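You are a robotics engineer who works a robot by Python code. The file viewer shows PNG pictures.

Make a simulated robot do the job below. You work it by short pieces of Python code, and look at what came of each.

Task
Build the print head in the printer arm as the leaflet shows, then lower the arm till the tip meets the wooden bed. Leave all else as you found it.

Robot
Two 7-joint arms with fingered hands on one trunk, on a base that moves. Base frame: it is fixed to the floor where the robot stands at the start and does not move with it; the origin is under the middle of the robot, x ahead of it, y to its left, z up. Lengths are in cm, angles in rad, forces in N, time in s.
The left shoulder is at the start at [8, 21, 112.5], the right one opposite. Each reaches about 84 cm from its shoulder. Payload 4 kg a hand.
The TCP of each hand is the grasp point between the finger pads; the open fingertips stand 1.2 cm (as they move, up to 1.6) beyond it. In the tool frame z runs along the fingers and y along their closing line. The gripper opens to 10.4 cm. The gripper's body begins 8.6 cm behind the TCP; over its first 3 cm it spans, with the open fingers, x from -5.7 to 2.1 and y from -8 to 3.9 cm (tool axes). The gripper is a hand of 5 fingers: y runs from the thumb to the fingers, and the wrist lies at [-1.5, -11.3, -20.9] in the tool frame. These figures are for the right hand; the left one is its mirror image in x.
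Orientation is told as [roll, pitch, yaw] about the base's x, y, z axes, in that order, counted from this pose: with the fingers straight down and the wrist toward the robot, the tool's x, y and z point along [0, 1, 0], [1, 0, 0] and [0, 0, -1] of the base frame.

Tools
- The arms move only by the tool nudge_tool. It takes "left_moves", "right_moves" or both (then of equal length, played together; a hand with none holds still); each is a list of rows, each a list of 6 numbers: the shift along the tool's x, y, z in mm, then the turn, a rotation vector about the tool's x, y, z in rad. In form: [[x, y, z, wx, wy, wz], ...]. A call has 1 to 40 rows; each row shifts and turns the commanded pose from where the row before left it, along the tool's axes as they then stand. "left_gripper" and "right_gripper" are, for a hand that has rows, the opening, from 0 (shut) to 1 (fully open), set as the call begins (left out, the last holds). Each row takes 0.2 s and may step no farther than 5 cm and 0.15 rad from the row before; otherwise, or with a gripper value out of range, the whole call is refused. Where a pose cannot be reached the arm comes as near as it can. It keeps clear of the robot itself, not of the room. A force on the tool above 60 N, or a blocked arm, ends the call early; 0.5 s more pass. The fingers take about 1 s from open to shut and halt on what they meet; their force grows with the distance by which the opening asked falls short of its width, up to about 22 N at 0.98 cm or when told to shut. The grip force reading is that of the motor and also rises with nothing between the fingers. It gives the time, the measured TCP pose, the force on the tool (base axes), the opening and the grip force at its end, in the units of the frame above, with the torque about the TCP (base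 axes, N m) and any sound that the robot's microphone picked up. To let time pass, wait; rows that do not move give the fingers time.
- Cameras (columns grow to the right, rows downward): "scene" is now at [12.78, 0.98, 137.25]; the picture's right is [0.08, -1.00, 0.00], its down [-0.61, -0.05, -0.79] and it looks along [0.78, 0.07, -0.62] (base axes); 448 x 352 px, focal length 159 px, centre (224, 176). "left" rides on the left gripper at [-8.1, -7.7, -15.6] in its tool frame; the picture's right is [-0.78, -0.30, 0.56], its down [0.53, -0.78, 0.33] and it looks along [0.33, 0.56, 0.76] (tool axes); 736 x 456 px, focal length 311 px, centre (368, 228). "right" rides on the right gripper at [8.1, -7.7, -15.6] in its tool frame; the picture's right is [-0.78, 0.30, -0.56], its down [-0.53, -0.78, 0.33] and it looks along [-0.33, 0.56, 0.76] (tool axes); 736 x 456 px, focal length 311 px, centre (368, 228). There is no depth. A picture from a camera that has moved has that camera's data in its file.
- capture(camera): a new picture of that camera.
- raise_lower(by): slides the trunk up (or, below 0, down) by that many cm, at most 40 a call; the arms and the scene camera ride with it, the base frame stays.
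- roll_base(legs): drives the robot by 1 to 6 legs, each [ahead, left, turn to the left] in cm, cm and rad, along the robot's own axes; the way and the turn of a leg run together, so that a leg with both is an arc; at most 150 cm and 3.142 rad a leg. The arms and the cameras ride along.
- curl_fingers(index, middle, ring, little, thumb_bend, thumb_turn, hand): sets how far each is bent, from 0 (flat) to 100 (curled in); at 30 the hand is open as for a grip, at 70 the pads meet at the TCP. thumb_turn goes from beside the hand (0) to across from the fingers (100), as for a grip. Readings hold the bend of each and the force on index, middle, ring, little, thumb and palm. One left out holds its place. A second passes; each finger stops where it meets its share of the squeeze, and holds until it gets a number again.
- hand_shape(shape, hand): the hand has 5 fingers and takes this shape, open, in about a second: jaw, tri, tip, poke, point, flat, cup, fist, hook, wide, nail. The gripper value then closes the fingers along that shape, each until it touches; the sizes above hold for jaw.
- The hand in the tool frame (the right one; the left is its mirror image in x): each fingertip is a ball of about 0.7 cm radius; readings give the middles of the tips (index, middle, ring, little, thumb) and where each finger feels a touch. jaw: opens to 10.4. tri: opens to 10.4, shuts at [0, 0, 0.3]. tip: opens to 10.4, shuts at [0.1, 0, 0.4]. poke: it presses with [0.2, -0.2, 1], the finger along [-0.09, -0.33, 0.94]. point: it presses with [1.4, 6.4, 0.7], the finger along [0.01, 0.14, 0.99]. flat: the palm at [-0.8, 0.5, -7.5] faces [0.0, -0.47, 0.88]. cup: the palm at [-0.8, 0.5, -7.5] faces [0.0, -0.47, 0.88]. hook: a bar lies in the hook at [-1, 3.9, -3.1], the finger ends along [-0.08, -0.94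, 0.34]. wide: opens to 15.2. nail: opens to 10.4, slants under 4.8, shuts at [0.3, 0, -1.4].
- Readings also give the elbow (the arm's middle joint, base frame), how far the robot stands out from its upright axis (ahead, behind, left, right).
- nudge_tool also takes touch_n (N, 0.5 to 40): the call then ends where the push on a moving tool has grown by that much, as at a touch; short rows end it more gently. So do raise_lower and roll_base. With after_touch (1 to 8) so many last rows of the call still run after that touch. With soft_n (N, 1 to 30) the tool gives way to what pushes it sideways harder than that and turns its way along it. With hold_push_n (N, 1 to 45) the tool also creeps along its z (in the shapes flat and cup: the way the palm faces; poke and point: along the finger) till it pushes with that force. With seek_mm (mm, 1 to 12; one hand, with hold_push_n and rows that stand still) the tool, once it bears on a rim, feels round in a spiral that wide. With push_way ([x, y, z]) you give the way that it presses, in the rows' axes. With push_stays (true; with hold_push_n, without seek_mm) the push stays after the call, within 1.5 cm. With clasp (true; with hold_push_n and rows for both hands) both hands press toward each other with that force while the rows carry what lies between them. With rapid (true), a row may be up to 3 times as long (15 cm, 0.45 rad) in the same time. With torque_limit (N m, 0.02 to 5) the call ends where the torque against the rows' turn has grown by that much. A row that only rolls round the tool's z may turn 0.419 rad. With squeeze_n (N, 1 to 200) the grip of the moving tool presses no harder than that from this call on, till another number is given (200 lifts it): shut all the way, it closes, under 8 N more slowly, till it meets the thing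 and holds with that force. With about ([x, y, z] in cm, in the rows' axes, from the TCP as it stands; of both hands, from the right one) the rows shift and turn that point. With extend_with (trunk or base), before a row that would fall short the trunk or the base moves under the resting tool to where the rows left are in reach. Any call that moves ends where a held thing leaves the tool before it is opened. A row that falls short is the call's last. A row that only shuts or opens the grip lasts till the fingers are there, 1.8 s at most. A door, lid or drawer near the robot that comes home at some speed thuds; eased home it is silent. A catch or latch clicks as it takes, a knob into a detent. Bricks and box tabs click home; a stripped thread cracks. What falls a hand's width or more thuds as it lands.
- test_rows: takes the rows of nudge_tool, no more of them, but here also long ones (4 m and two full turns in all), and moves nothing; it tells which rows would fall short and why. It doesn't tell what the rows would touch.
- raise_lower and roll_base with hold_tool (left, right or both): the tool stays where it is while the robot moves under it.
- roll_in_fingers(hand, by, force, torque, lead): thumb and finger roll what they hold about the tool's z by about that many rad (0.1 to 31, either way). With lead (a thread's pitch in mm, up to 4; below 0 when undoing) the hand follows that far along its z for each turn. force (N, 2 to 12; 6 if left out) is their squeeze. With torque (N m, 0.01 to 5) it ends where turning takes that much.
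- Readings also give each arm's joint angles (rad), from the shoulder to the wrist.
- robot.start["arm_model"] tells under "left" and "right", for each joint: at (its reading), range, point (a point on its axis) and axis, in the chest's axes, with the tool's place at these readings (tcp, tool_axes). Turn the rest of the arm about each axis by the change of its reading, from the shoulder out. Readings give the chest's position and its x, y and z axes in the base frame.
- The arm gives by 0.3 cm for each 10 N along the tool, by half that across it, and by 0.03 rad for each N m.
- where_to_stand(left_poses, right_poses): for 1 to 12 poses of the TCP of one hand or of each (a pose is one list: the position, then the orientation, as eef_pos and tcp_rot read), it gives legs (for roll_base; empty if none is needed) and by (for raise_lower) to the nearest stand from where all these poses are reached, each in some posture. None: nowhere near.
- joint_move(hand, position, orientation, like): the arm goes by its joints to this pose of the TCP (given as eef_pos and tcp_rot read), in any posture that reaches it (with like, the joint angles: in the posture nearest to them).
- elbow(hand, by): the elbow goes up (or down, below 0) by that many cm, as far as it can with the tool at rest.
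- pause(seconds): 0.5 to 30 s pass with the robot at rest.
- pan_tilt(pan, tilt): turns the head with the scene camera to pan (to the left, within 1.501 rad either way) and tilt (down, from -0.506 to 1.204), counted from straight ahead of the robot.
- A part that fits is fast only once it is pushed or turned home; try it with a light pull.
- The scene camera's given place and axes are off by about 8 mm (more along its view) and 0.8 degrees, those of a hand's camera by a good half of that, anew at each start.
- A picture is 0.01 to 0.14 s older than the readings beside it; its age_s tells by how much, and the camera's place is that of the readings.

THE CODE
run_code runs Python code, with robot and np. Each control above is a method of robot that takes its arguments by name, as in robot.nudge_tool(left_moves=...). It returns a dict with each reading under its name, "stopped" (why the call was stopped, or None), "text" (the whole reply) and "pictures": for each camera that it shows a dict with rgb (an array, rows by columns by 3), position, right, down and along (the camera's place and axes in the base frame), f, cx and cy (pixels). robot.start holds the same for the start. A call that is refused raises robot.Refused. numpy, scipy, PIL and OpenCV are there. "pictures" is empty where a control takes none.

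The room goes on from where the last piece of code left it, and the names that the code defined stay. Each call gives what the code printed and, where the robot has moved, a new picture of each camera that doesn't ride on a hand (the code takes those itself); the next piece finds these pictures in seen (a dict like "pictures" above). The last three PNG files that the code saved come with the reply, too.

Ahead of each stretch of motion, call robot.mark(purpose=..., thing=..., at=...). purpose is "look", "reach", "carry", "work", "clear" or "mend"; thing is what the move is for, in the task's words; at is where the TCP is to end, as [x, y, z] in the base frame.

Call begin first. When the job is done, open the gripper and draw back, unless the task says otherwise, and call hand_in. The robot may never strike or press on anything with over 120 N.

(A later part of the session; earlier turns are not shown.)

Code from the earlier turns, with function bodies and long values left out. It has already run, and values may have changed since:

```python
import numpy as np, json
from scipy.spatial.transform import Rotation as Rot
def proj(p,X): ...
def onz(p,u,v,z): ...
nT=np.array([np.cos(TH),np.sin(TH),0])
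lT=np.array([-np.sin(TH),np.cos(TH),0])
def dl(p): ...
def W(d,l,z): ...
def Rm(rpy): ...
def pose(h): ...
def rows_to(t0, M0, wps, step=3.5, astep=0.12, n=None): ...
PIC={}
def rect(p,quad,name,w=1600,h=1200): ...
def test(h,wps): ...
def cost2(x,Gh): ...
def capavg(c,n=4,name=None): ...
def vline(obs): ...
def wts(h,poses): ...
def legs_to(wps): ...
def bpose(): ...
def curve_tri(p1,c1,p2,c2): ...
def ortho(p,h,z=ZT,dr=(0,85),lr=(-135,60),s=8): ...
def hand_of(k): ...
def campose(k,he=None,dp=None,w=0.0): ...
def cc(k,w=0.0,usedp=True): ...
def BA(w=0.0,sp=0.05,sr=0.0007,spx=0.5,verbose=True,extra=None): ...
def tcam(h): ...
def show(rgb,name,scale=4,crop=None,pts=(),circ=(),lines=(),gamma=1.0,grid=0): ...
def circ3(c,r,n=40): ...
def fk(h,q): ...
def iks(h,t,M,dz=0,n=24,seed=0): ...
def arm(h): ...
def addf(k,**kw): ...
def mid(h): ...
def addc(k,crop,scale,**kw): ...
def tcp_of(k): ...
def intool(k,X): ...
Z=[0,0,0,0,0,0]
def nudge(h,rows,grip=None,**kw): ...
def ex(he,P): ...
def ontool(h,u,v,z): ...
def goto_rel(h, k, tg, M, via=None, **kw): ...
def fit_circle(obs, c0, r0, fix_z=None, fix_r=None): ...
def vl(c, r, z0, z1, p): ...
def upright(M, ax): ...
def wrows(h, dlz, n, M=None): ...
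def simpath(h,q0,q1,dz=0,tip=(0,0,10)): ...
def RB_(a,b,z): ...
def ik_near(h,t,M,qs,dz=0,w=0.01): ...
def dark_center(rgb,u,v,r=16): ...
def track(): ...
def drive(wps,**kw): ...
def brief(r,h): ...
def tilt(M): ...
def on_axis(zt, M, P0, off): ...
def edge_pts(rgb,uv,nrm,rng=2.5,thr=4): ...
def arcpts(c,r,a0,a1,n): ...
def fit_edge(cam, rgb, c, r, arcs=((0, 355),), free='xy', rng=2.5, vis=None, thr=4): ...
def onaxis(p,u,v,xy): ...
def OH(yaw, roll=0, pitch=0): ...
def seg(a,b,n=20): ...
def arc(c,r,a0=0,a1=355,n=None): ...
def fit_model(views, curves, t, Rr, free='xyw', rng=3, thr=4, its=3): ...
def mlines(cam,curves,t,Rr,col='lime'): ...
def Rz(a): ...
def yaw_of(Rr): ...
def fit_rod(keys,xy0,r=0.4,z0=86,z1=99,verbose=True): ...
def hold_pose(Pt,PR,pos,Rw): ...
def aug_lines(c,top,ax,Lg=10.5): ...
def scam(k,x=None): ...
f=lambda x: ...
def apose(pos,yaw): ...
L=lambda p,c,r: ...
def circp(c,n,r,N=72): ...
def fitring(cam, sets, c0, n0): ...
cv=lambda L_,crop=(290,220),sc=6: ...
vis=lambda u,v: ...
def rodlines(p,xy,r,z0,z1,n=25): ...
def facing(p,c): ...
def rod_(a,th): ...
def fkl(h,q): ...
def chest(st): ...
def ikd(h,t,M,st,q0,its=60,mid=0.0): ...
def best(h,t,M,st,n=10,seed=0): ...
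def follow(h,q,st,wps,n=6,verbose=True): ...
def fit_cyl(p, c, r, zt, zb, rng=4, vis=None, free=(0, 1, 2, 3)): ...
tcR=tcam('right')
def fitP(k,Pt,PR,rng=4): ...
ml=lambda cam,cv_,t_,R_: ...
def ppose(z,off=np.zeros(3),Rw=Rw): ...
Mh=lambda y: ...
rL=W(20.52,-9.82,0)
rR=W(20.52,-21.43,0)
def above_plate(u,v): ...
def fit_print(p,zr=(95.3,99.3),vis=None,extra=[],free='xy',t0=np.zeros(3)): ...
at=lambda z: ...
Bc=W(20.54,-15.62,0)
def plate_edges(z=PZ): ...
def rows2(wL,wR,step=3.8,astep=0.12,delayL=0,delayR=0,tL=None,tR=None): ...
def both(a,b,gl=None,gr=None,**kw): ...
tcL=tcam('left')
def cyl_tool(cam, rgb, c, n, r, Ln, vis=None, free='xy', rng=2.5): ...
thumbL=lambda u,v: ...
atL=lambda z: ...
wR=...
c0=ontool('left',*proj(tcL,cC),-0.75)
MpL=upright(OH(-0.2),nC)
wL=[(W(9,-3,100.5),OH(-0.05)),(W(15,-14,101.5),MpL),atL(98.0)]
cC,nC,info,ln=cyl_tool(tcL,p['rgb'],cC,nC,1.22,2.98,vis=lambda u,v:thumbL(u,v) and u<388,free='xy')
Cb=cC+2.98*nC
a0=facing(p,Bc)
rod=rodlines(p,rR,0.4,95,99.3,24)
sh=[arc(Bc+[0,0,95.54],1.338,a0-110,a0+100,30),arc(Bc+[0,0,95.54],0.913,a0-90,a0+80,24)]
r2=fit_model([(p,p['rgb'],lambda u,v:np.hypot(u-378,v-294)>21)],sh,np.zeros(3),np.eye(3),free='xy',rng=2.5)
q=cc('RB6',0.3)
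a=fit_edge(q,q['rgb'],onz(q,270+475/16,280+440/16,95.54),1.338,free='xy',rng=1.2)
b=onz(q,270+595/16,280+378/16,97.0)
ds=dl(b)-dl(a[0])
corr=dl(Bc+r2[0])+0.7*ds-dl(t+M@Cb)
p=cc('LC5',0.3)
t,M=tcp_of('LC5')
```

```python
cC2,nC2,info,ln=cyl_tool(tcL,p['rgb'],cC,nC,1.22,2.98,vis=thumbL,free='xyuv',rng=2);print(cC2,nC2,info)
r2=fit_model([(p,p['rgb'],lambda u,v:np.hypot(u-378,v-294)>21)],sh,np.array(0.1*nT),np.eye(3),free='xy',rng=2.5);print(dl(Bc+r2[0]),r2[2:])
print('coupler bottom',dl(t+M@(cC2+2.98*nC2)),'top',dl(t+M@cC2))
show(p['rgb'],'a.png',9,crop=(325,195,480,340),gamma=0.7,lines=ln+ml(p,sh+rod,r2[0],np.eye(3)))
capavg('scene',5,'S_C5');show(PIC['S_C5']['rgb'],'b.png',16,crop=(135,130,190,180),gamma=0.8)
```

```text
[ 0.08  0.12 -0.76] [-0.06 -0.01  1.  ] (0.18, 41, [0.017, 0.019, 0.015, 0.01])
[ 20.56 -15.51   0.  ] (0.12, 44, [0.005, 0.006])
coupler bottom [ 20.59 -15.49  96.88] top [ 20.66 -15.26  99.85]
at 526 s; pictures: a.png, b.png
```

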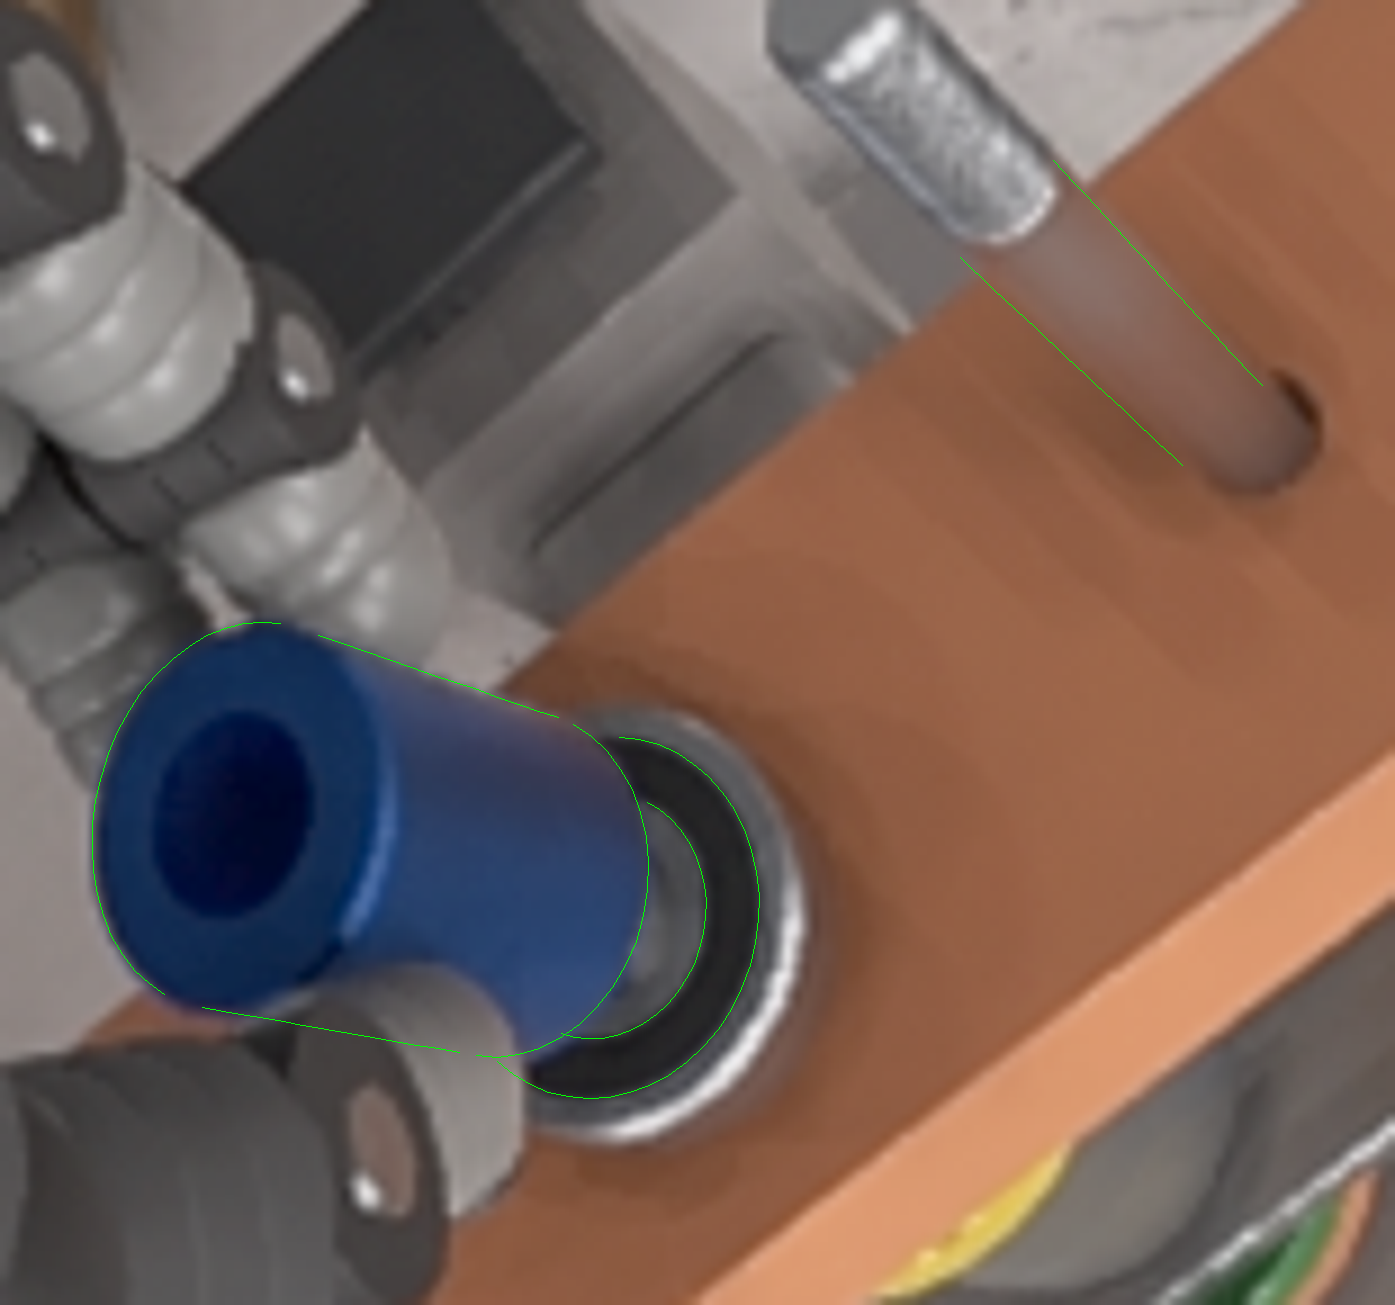

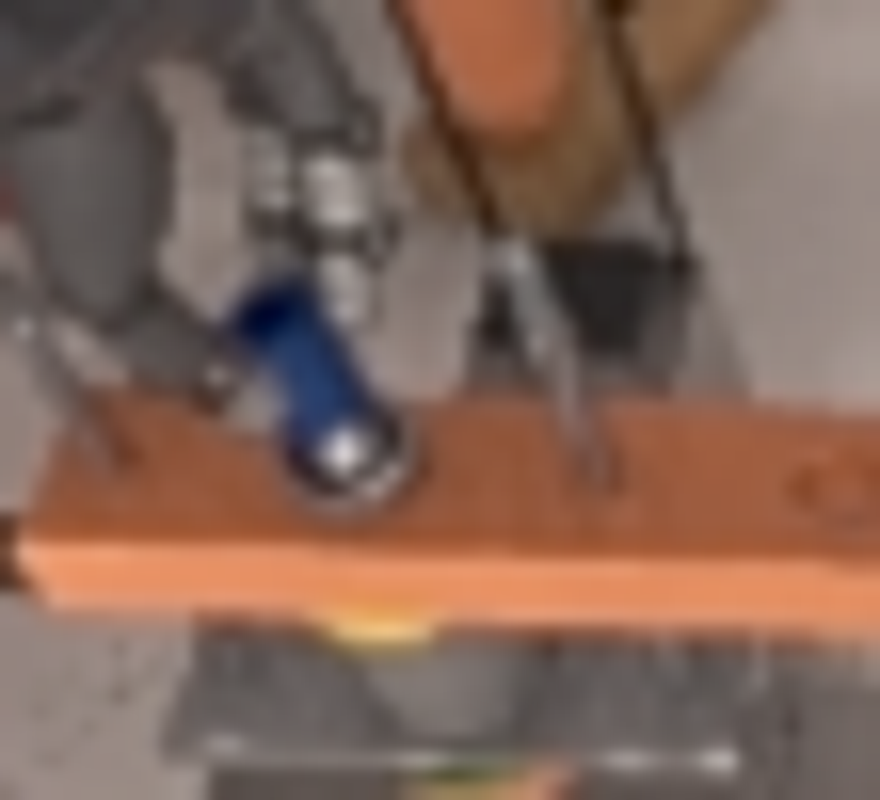

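```python
Cb2=cC2+2.98*nC2;P=t+M@Cb2
M2=upright(M,nC2);M2=Rot.from_rotvec(0.75*Rot.from_matrix(M2@M.T).as_rotvec()).as_matrix()@M
tg=P-M2@Cb2-0.06*lT-0.03*nT;print(dl(tg)-dl(t))
rows=rows_to(t,M,[(tg,M2)],0.5,0.04)+wrows('left',[0,0,-1.8],7,M2)
r=nudge('left',rows,touch_n=8)
capavg('left',4,'LC6');p=cc('LC6',0.3);t,M=tcp_of('LC6')
cC2,nC2,info,ln=cyl_tool(tcL,p['rgb'],cC2,nC2,1.22,2.98,vis=thumbL,free='xyuv',rng=2);print(cC2,nC2,info)
print('coupler bottom',dl(t+M@(cC2+2.98*nC2)),'top',dl(t+M@cC2),r.get('sound'))
show(p['rgb'],'a.png',6,crop=(310,200,480,360),gamma=0.7,lines=ln)
```

```text
[-0.07 -0.19  0.  ]
left stop: stopped in row 9 (left hand): the force on the tool changed by as much | dlz [ 20.64 -15.54  97.87] rot [0.039, -0.007, -0.204] F [-0.6, 0.2, 3.2] M [0.01, 0.03, 0.01] open 1.66 grip 8.6 t 528.3
   left_touch : [[-0.53, 1.12, 0.35], [0.61, 1.04, 0.41], None, None, [0.03, -1.17, 0.32]]
[ 0.15  0.17 -0.75] [-0.07 -0.03  1.  ] (0.13, 40, [0.018, 0.014, 0.009, 0.011])
coupler bottom [ 20.65 -15.54  95.64] top [ 20.74 -15.45  98.61] None
at 528 s; pictures: scene, a.png
```

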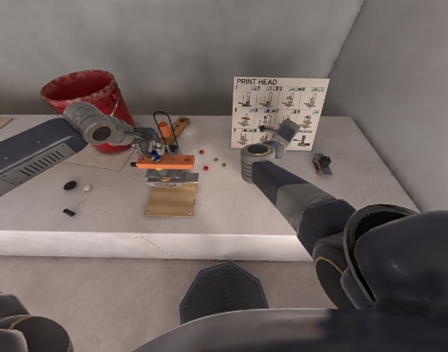

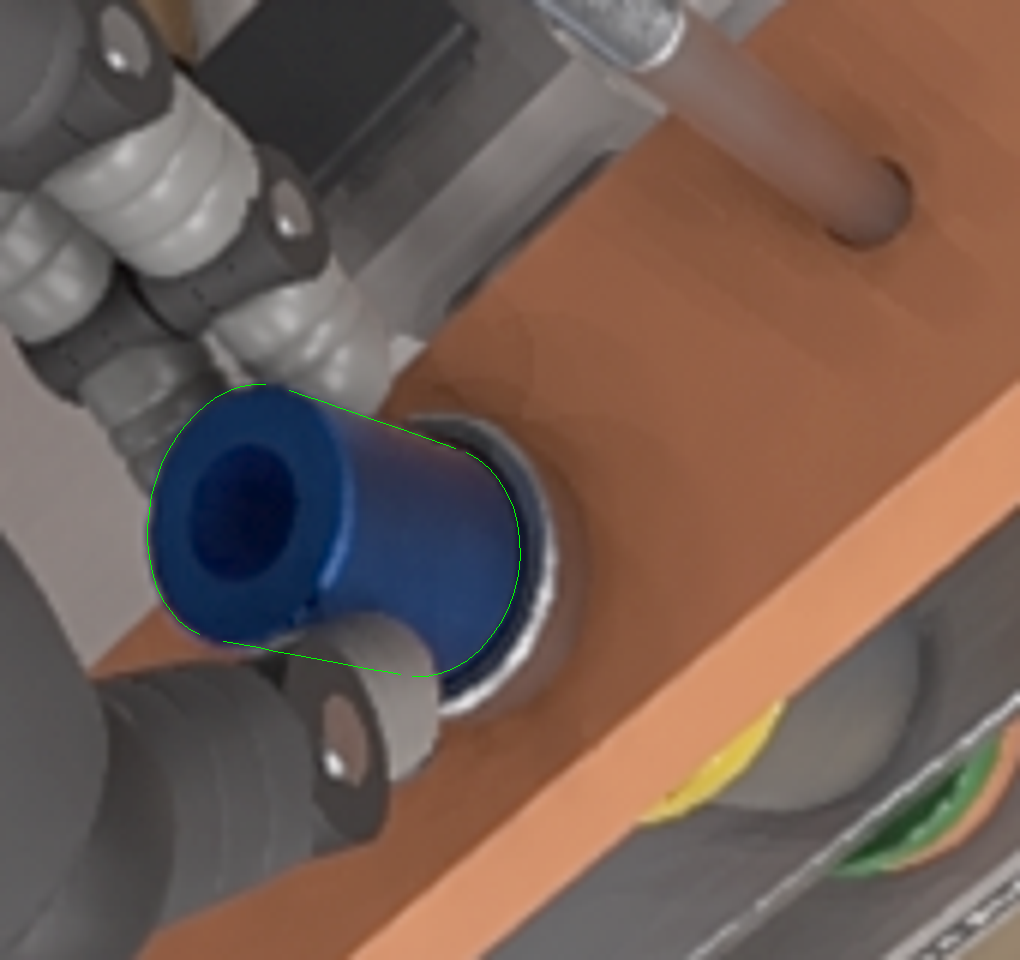

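```python
p=cc('RS0',0.3)
c0=onz(p,346,296.5,74.6);print(dl(c0))
cs,rs_,e,n=fit_cyl(p,c0,1.05,74.6,70.12);print(dl(cs),rs_,e,n)
hb=fit_edge(p,p['rgb'],cs,0.46,free='xyr');print(dl(hb[0]),hb[1:4])
show(p['rgb'],'a.png',12,crop=(295,268,375,330),gamma=0.5,lines=[L(p,cs,rs_),L(p,np.r_[cs[:2],70.12],rs_),L(p,hb[0],hb[1])])
show(p['rgb'],'b.png',5,crop=(0,0,370,220),gamma=0.8)
wL=[(pose('left')[0]+[0,0,6.8],pose('left')[1]),(W(17,-3,104.5),OH(0.0)),(W(10,20,90),OH(0.3)),(W(8,28.5,81),OH(0.35)),(W(8,29,77.8),OH(0.35))]
r=test('left',wL+[(W(8,29,73.8),OH(0.35))])
```

```text
[ 44.9  -67.97  74.6 ]
[ 44.92 -67.99  74.51] 1.0343886457034237 0.09 64
[ 44.95 -68.02  74.51] (np.float64(0.45028606026003104), 0.10879485434157113, 71)
every row is in reach
left fingertips at the last pose, as now bent (base frame): [[43.6, 46.9, 73.2], [42.5, 48.2, 73.2], [40.1, 48.2, 80.1], [39.2, 49.0, 80.6], [40.8, 45.5, 73.3]]
at 528 s; pictures: scene, a.png, b.png
```

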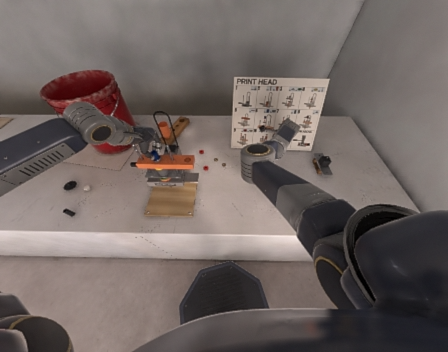

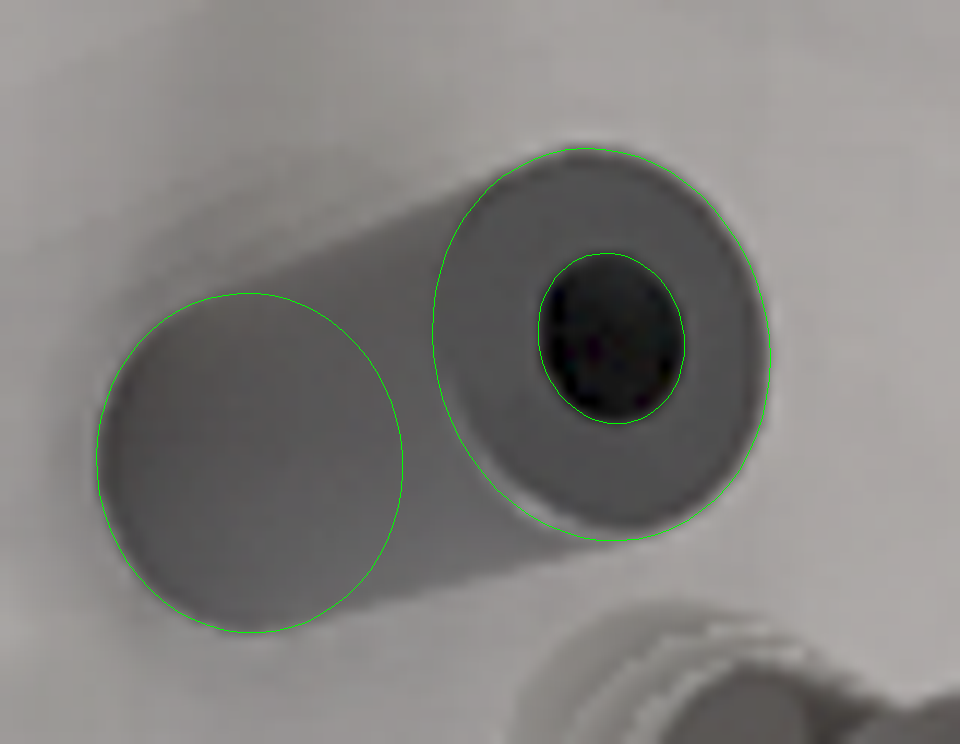

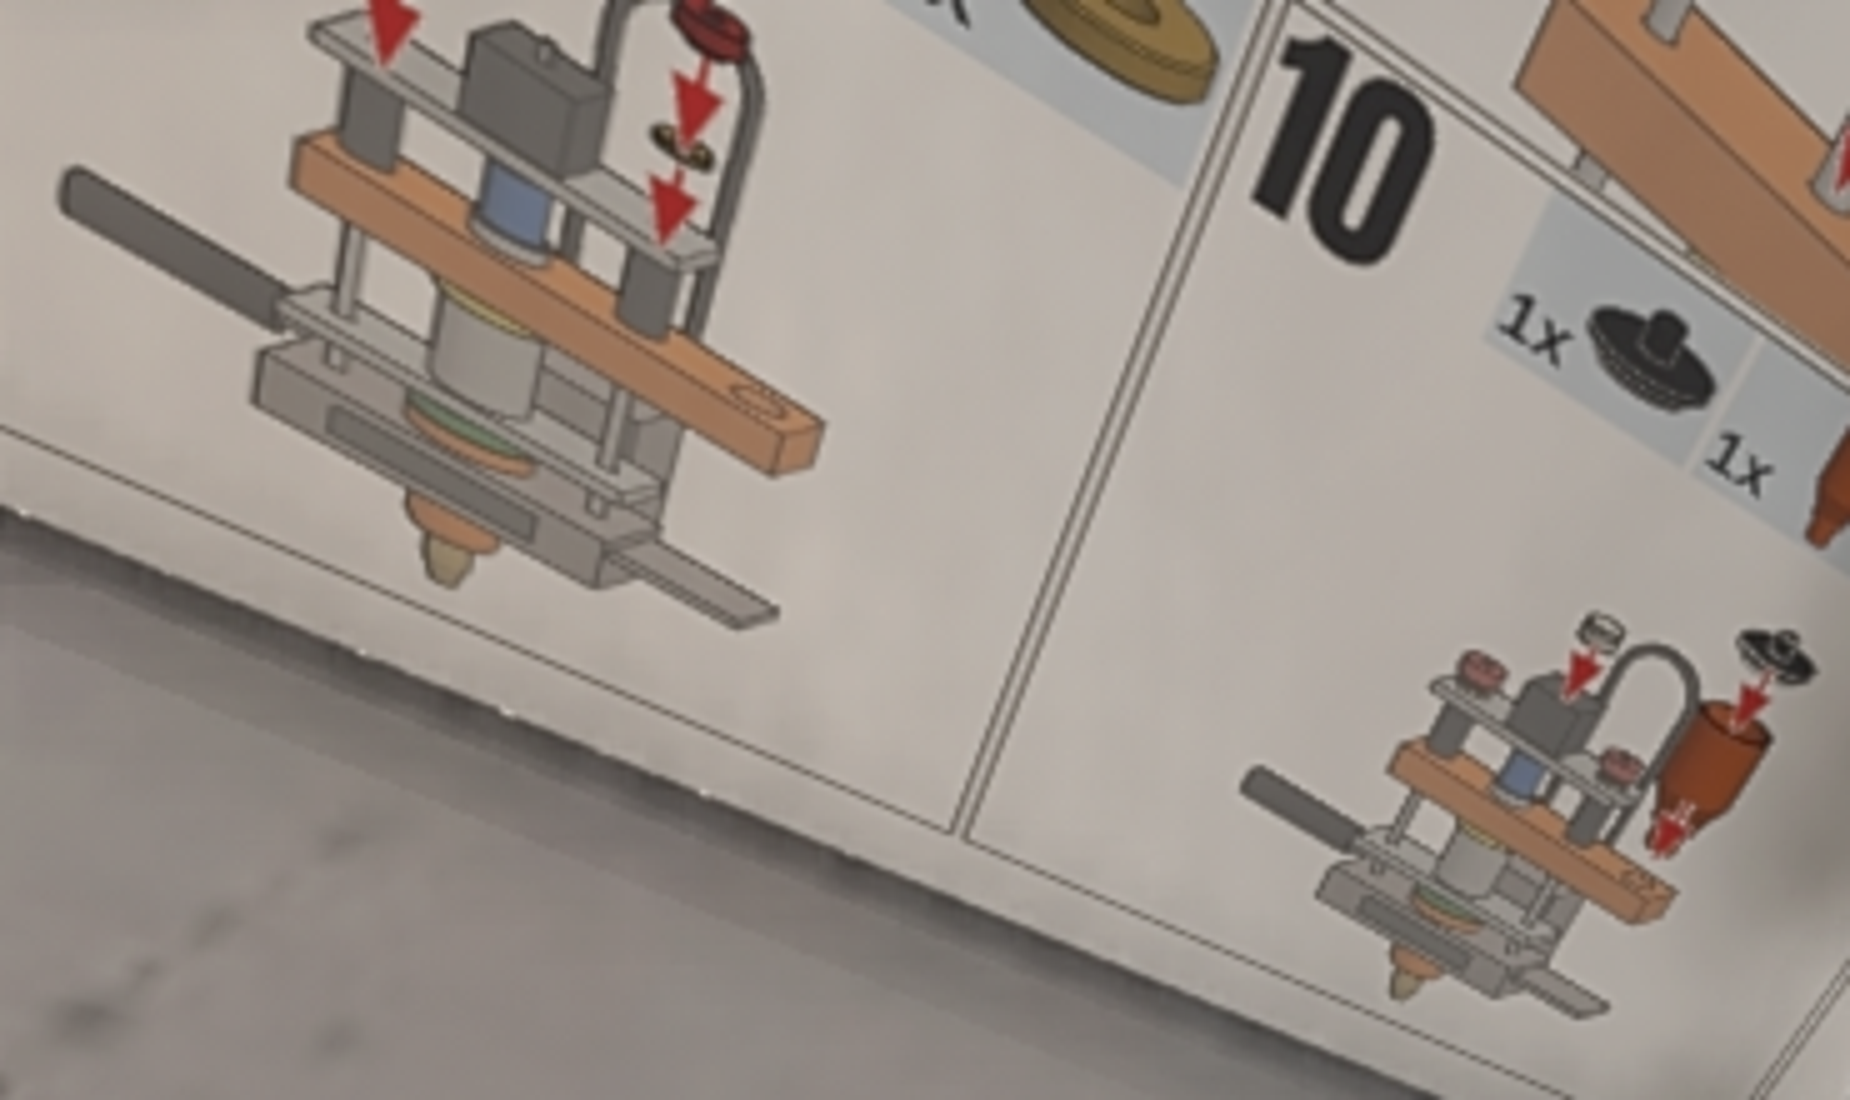

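```python
tR,MR=tcp_of('RS0');Mg=OH(-0.25)
tg=np.r_[cs[:2],72.4]-Mg@np.array([0,-0.03,0.37])
robot.mark(purpose='clear',thing='blue coupler',at=[float(x) for x in wL[0][0]])
r=nudge('left',[Z,Z]+wrows('left',[0,0,6.8],2),grip=0.4)
capavg('left',4,'LC7')
robot.mark(purpose='reach',thing='black spacers',at=[float(x) for x in tg])
a=rows_to(*pose('left'),wL[1:],4,0.12)+[Z]
b=rows_to(tR,MR,[(tg+[0,0,3.4],Mg)],0.6,0.1)+rows_to(tg+[0,0,3.4],Mg,[(tg,Mg)],0.5,0.1);b+=[Z]*(len(a)-len(b))
r=both(a,b)
r=nudge('right',[Z,Z],grip=0,squeeze_n=9)
capavg('left',4,'LS0');capavg('right',4,'RS1')
show(PIC['LC7']['rgb'],'a.png',2);show(PIC['LS0']['rgb'],'b.png',2);show(PIC['RS1']['rgb'],'c.png',7,crop=(300,215,440,345),gamma=0.7)
```

```text
left stop:  | dlz [ 20.64 -15.37 104.57] rot [0.038, -0.003, -0.205] F [0.6, 0.4, -0.2] M [-0.01, 0.0, -0.03] open 3.95 grip 0.2 t 530.8
left stop:  | dlz [ 7.7  28.61 77.78] rot [-0.005, 0.004, 0.358] F [-0.8, 0.2, -0.8] M [0.03, -0.03, -0.01] open 3.95 grip 0.1 t 535.5
right stop:  | dlz [ 44.89 -67.88  72.96] rot [0.003, 0.001, -0.252] F [0.4, -0.1, 0.6] M [-0.03, -0.02, 0.0] open 4.17 grip 0.0 t 535.5
right stop:  | dlz [ 44.88 -67.89  72.95] rot [0.003, 0.001, -0.254] F [0.4, -0.8, -0.3] M [0.0, 0.0, 0.0] open 1.3 grip 8.9 t 537.6
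   right_mean force : [-0.11, 0.24, 0.06]
   right_touch : [[0.65, 0.7, 0.49], [-0.78, 0.77, 0.24], None, None, [-0.11, -1.1, 0.38]]
at 538 s; pictures: scene, a.png, b.png, c.png
```

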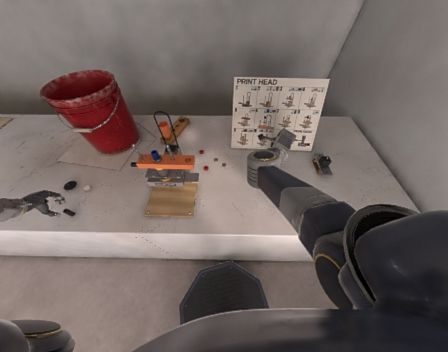

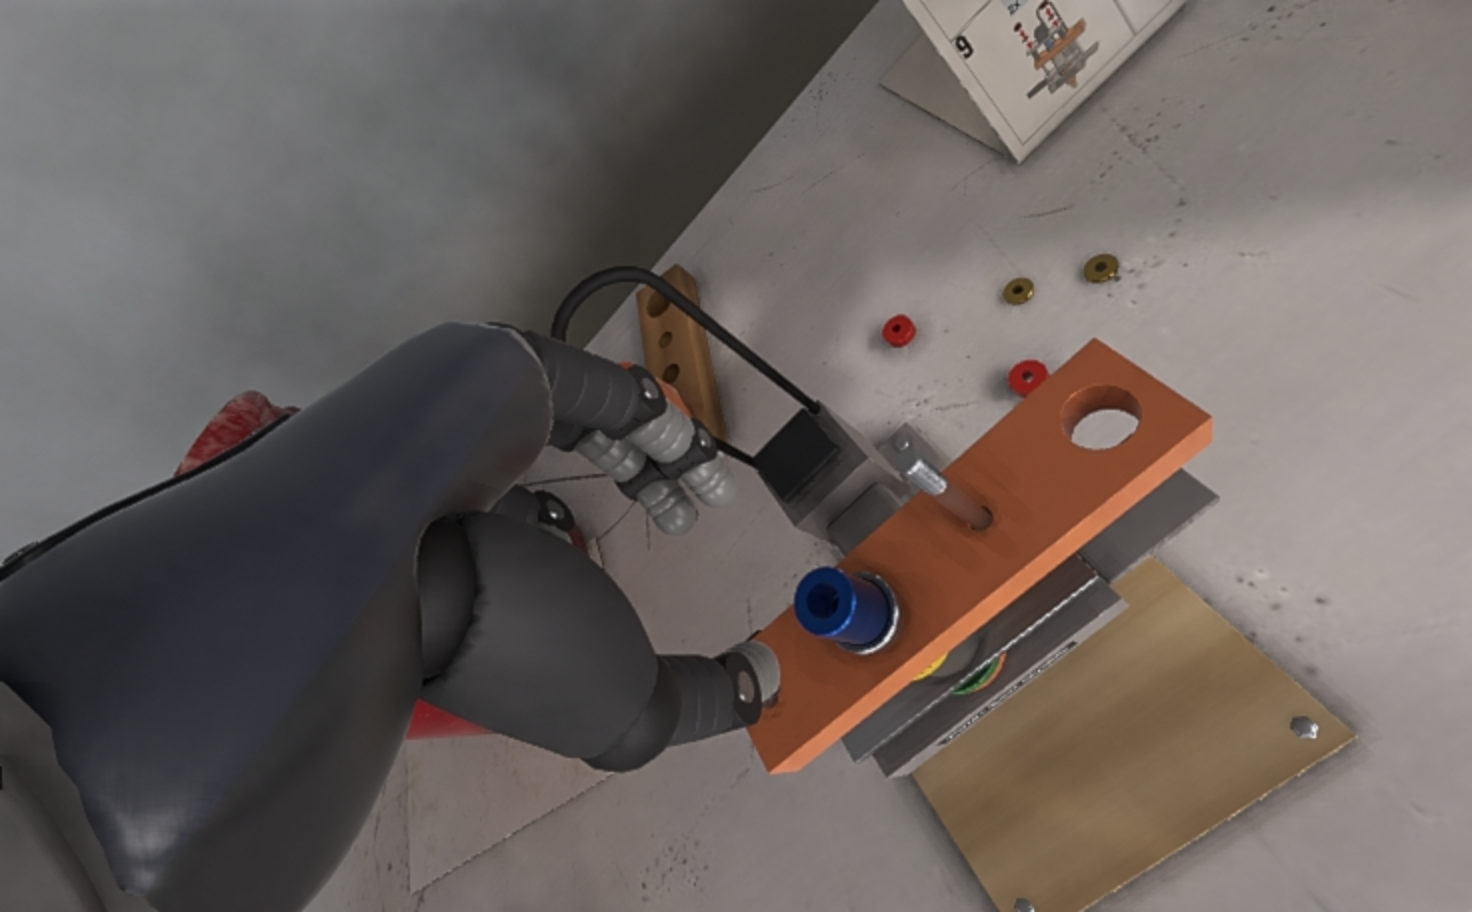

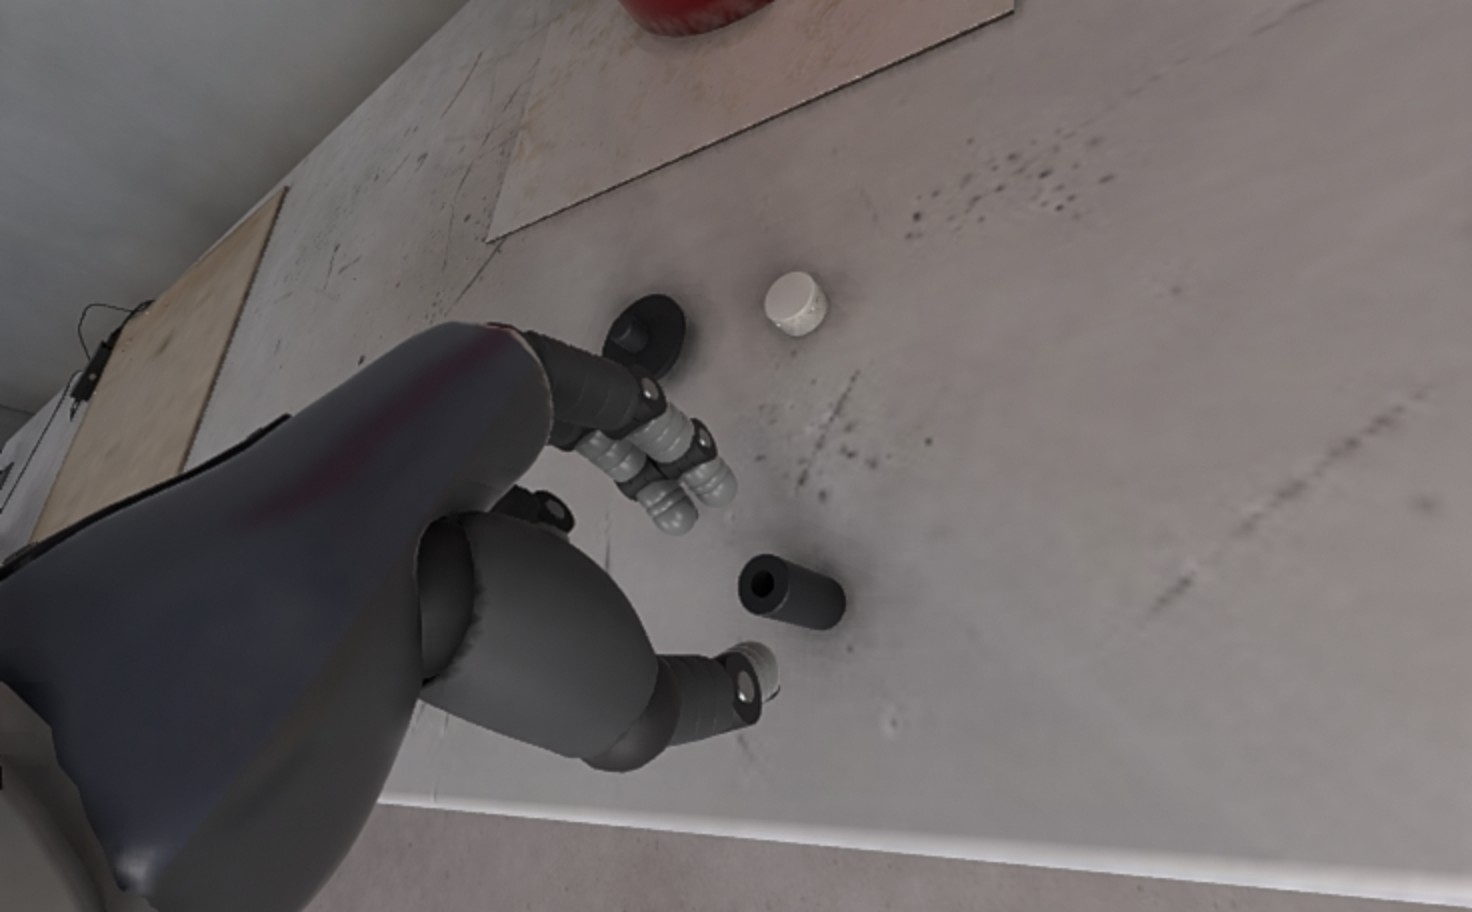

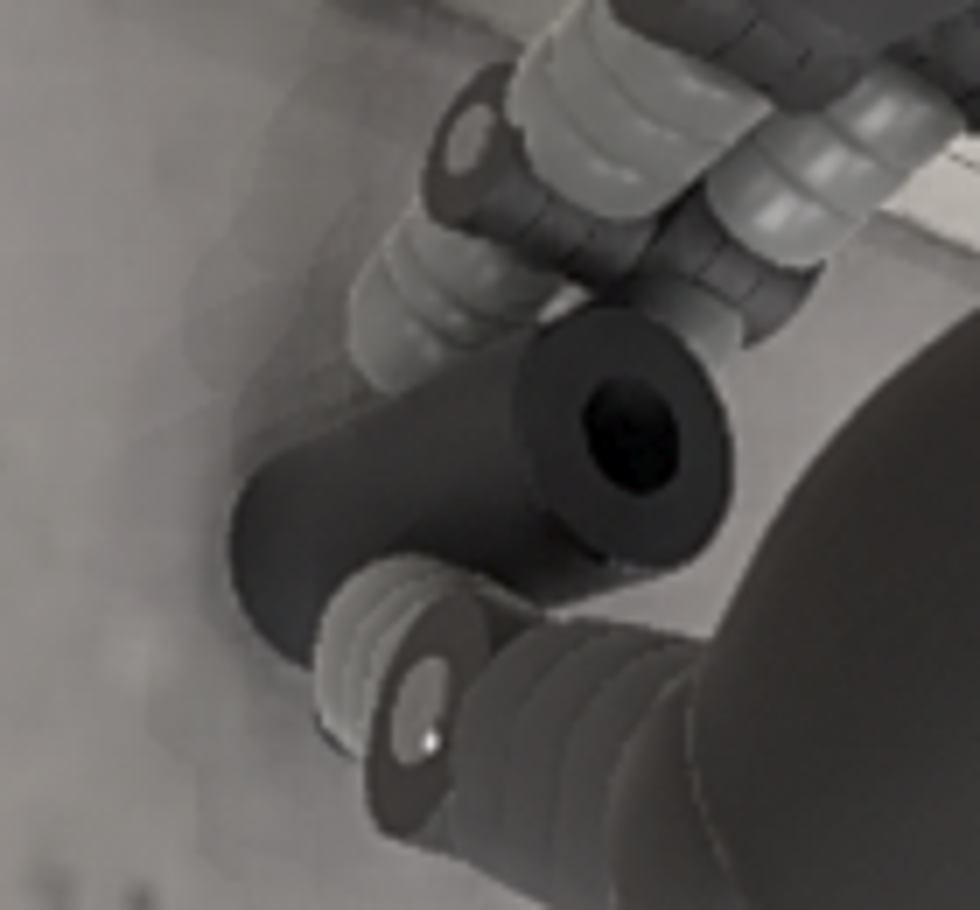

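```python
pR=cc('RS1',0.3);tR,MR=tcp_of('RS1')
thumbR=lambda u,v: not (v>292 and 343<u<380) and not (v>300 and u>343)
def sp_fit(cam,rgb,c,n,vis,free='xyuv',rng=2):
    n=n/np.linalg.norm(n);zc=-n;xc=np.cross([0,1,0],zc);xc/=np.linalg.norm(xc);Rr=np.c_[xc,np.cross(zc,xc),zc]
    pm=dict(position=Rr.T@(cam['position']-c));a0=facing(pm,np.zeros(3))
    cv_=[arc([0,0,0],0.45,n=24),arc([0,0,0],1.0,a0+95,a0+265,24),arc([0,0,-4.39],1.02,a0-80,a0+80,20)]+rodlines(pm,np.zeros(3),1.03,-4.3,-0.1,16)
    res=fit_model([(cam,rgb,vis)],cv_,np.array(c,float),Rr,free=free,rng=rng,its=4)
    return res[0],-res[1][:,2],res[2:],ml(cam,cv_,res[0],res[1])
n0=MR.T@[0,0,-1.]
c0=ontool('right',300+631/7,215+437/7,-1.6)
cS,nS,info,ln=sp_fit(tcR,pR['rgb'],c0,n0,thumbR,'xyz');print(cS,nS,info,dl(tR+MR@cS))
print(sp_fit(tcR,pR['rgb'],cS,n0,thumbR,'xyzuv')[:3])
show(pR['rgb'],'a.png',7,crop=(300,215,440,345),gamma=0.7,lines=ln)
p=cc('LS0',0.3)
c1,r1,e,n=fit_cyl(p,onz(p,381.5,291.5,74.5),1.03,74.5,70.12);print(dl(c1),r1,e,n)
cw,rw,e,n=fit_cyl(p,onz(p,394,148,71.4),1.4,71.4,70.12);print('white',dl(cw),rw,e,n)
show(p['rgb'],'b.png',7,crop=(290,120,440,200),gamma=0.7,lines=[L(p,cw,rw),L(p,np.r_[cw[:2],70.12],rw)])
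```

```text
[-0.09  0.02 -1.83] [-0.  0.  1.] (0.23, 62, [0.036, 0.034, 0.055]) [ 44.91 -68.    74.71]
(array([-0.08,  0.03, -1.85]), array([-0.01, -0.04,  1.  ]), (0.12, 79, [0.029, 0.029, 0.041, 0.003, 0.004]))
[ 8.03 29.11 74.55] 1.0447890451884683 0.12 64
code132:4: RuntimeWarning: invalid value encountered in sqrt
  o=xy+r*(s*nn*np.sqrt(1-(r/D)**2)-v*r/D);out.append(seg([o[0],o[1],z0],[o[0],o[1],z1],n))
white [21.95 29.06 71.53] 1.2972519803289755 0.13 64
at 538 s; pictures: a.png, b.png
```

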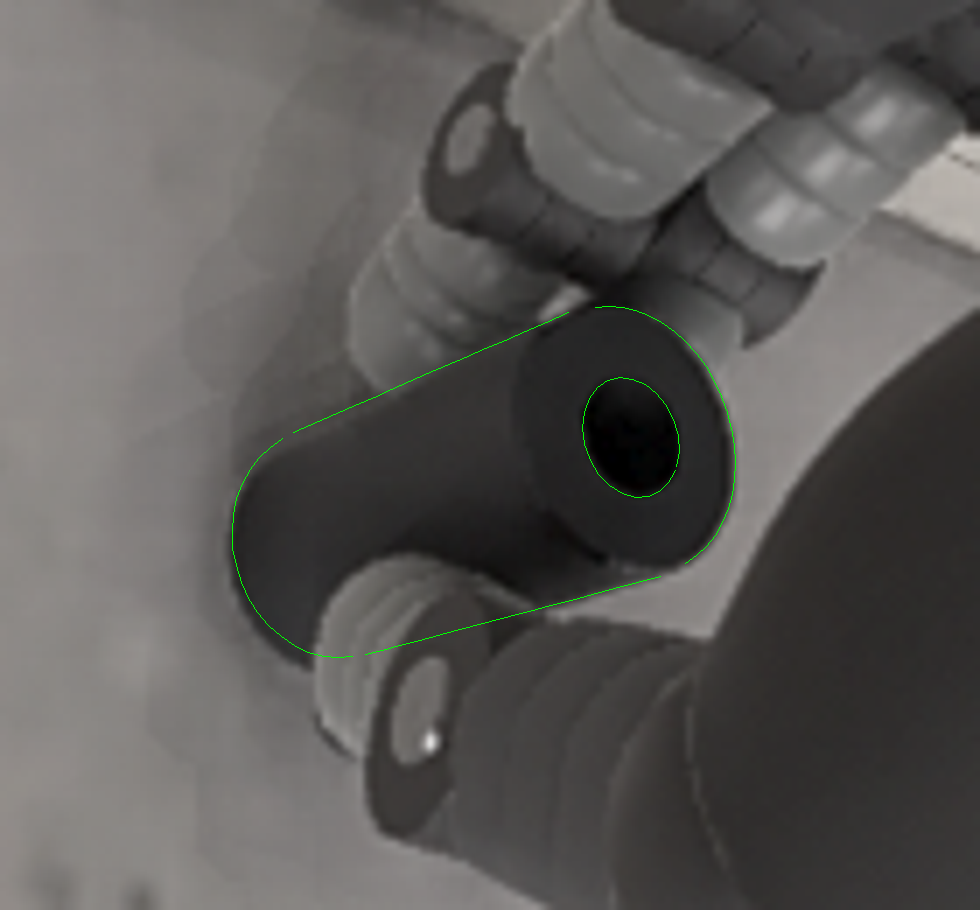

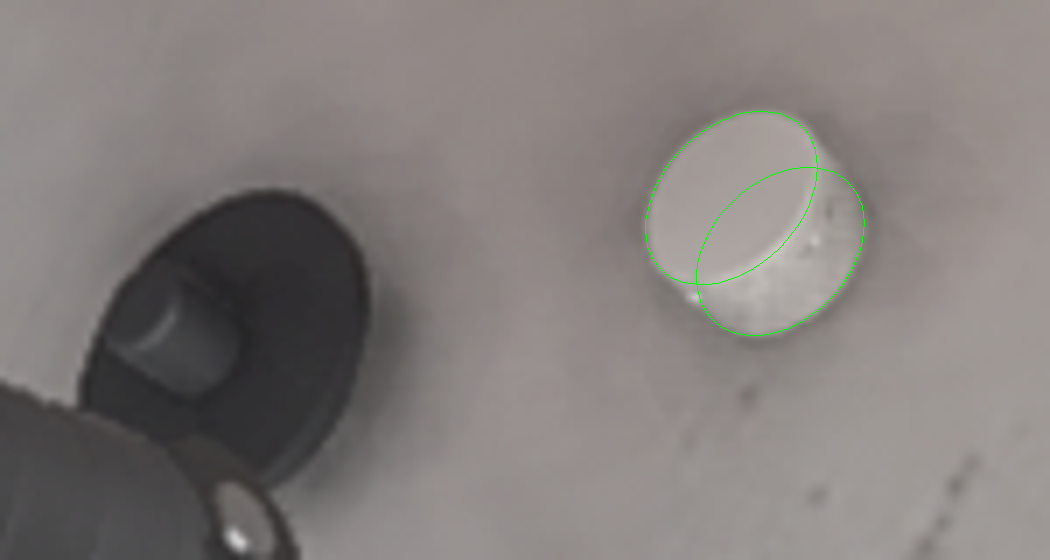

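```python
cS,nS,info,ln=sp_fit(tcR,pR['rgb'],ontool('right',*proj(tcR,cS),-1.78),np.array([0,-0.04,1.]),thumbR,'xyuv');print(cS,nS,info)
MpR=upright(OH(0.3),nS);Sb=cS+4.39*nS
atR=lambda z,off=np.zeros(3):(rR+off+[0,0,z]-MpR@Sb,MpR)
tL,ML=tcp_of('LS0');MgL=OH(0.35)
tgL=np.r_[c1[:2],72.4]-MgL@np.array([0,-0.03,0.37])
tR,MR=pose('right')
wR=[(tR+[0,0,1.5],MR),(tR+[0,0,5]-1.0*nT,MR),(W(36,-58,92),OH(-0.05)),(W(25,-34,106),MpR),atR(103.8,-2.5*lT),atR(102.9)]
b=rows_to(tR,MR,wR[:1],0.8,0.1)+rows_to(*wR[0],wR[1:],3.8,0.12)+[Z]
a=rows_to(tL,ML,[(tgL+[0,0,3.4],MgL)],0.6,0.1)+rows_to(tgL+[0,0,3.4],MgL,[(tgL,MgL)],0.5,0.1);a+=[Z]*(len(b)-len(a))
robot.mark(purpose='carry',thing='black spacer',at=[float(x) for x in atR(94.7)[0]])
r=both(a,b)
r=nudge('left',[Z,Z],grip=0,squeeze_n=9)
capavg('left',4,'LS1');capavg('right',4,'RS2')
show(PIC['RS2']['rgb'],'a.png',2);show(PIC['LS1']['rgb'],'b.png',7,crop=(300,225,440,355),gamma=0.7)
```

```text
[-0.13  0.07 -1.78] [-0.   -0.04  1.  ] (0.13, 77, [0.006, 0.005, 0.003, 0.002])
left stop:  | dlz [ 7.92 29.15 72.62] rot [0.001, -0.004, 0.348] F [-0.6, -0.6, -0.7] M [0.01, 0.0, 0.07] open 3.95 grip 0.0 t 542.3
right stop:  | dlz [ 20.13 -21.18 105.36] rot [0.004, -0.044, 0.302] F [0.1, 0.3, -0.5] M [0.05, 0.0, 0.01] open 1.29 grip 9.0 t 542.3
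   right_touch : [[0.56, 0.72, 0.37], [-0.83, 0.81, 0.29], None, None, [-0.02, -0.94, 0.34]]
left stop:  | dlz [ 7.92 29.15 72.63] rot [0.001, -0.004, 0.349] F [-0.2, -0.1, -0.1] M [0.0, -0.01, 0.01] open 0.74 grip 6.5 t 544.0
   left_mean force : [-0.21, -0.13, 0.47]
   left_touch : [[-0.62, 1.13, 0.44], [0.51, 0.77, 0.36], None, None, [0.11, -0.86, 0.33]]
at 544 s; pictures: scene, a.png, b.png
```

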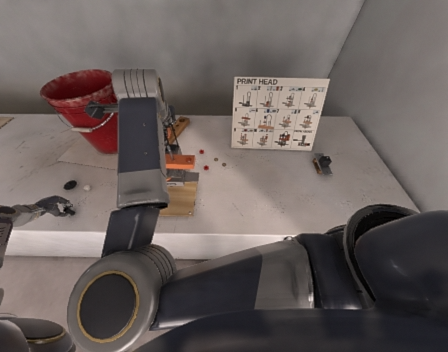

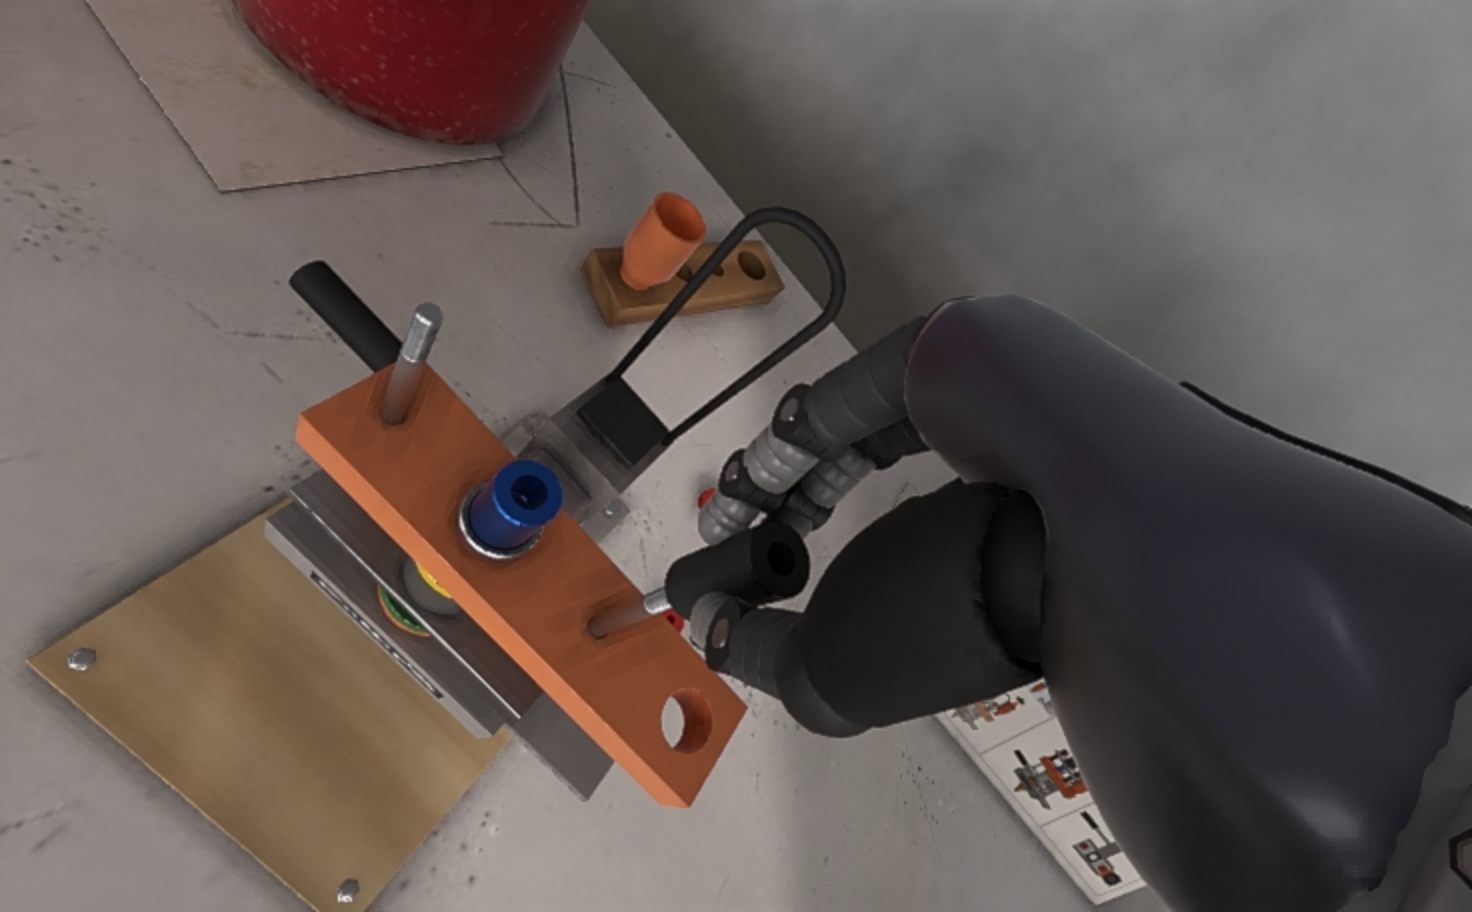

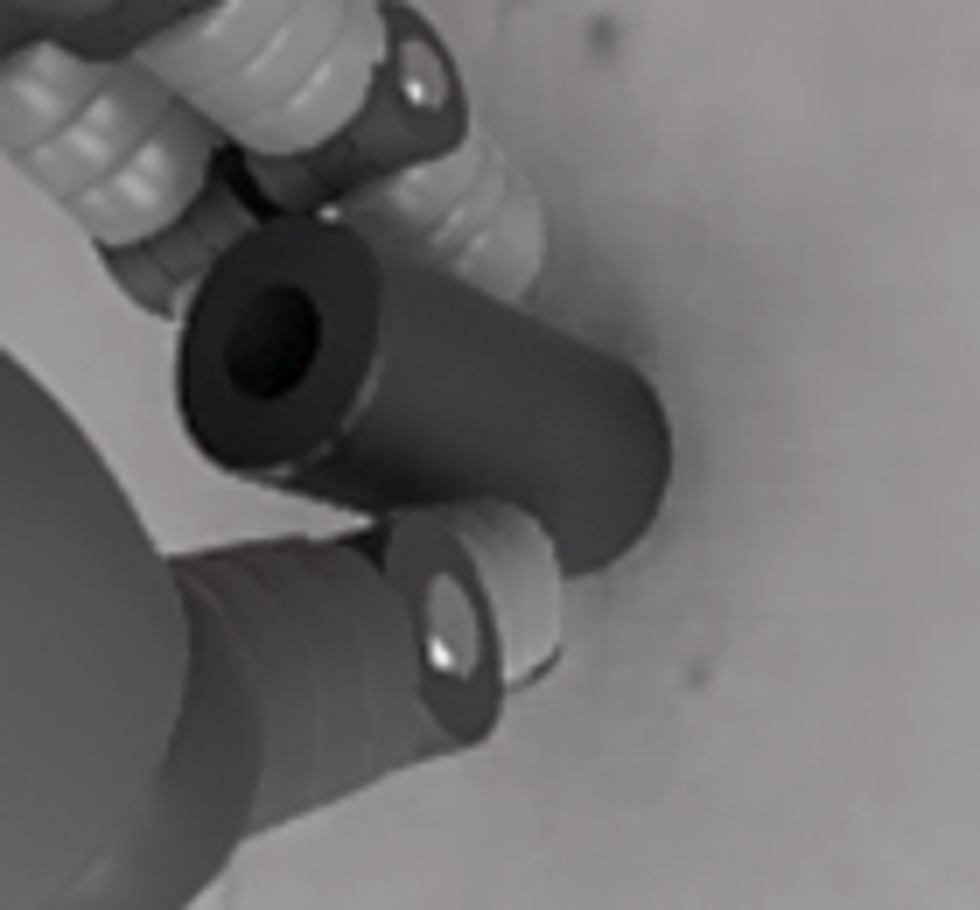

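```python
p=cc('RS2',0.3);t,M=tcp_of('RS2')
cS,nS,info,ln=sp_fit(tcR,p['rgb'],cS,nS,lambda u,v:thumbR(u,v) and not(u<338 and v>293),'xyuv');print(cS,nS,info)
Sb=cS+4.39*nS;print('bottom',dl(t+M@Sb),'axis',dl(M@nS)-dl(np.zeros(3)))
cv_=rodlines(p,rL,0.4,95,99.3,20)+rodlines(p,rL,0.39,99.7,101.6,14)+rodlines(p,rR,0.4,95,99.3,24)+rodlines(p,rR,0.39,99.7,100.4,6)
rs=fit_model([(p,p['rgb'],None)],cv_,np.zeros(3),np.eye(3),free='xy',rng=2.5,thr=2);print(dl(rs[0])-dl(np.zeros(3)),rs[2:])
ex_=[arc(rr_+[0,0,z],r_) for rr_ in (rL,rR) for z,r_ in ((101.98,0.3),(99.55,0.4))]
show(p['rgb'],'a.png',10,crop=(285,250,415,330),gamma=0.7,lines=ln+ml(p,cv_+ex_,rs[0],np.eye(3)))
show(p['rgb'],'b.png',12,crop=(180,140,240,220),gamma=0.7,lines=ml(p,cv_+ex_,rs[0],np.eye(3)))
print('corr',dl(rR+rs[0])-dl(t+M@Sb))
```

```text
[-0.17 -0.03 -1.78] [ 0.01 -0.01  1.  ] (0.12, 74, [0.005, 0.005, 0.003, 0.003])
bottom [ 20.27 -21.33 102.69] axis [ 0.03  0.03 -1.  ]
[0.04 0.   0.  ] (0.24, 107, [0.006, 0.005])
corr [   0.29   -0.1  -102.69]
at 544 s; pictures: a.png, b.png
```

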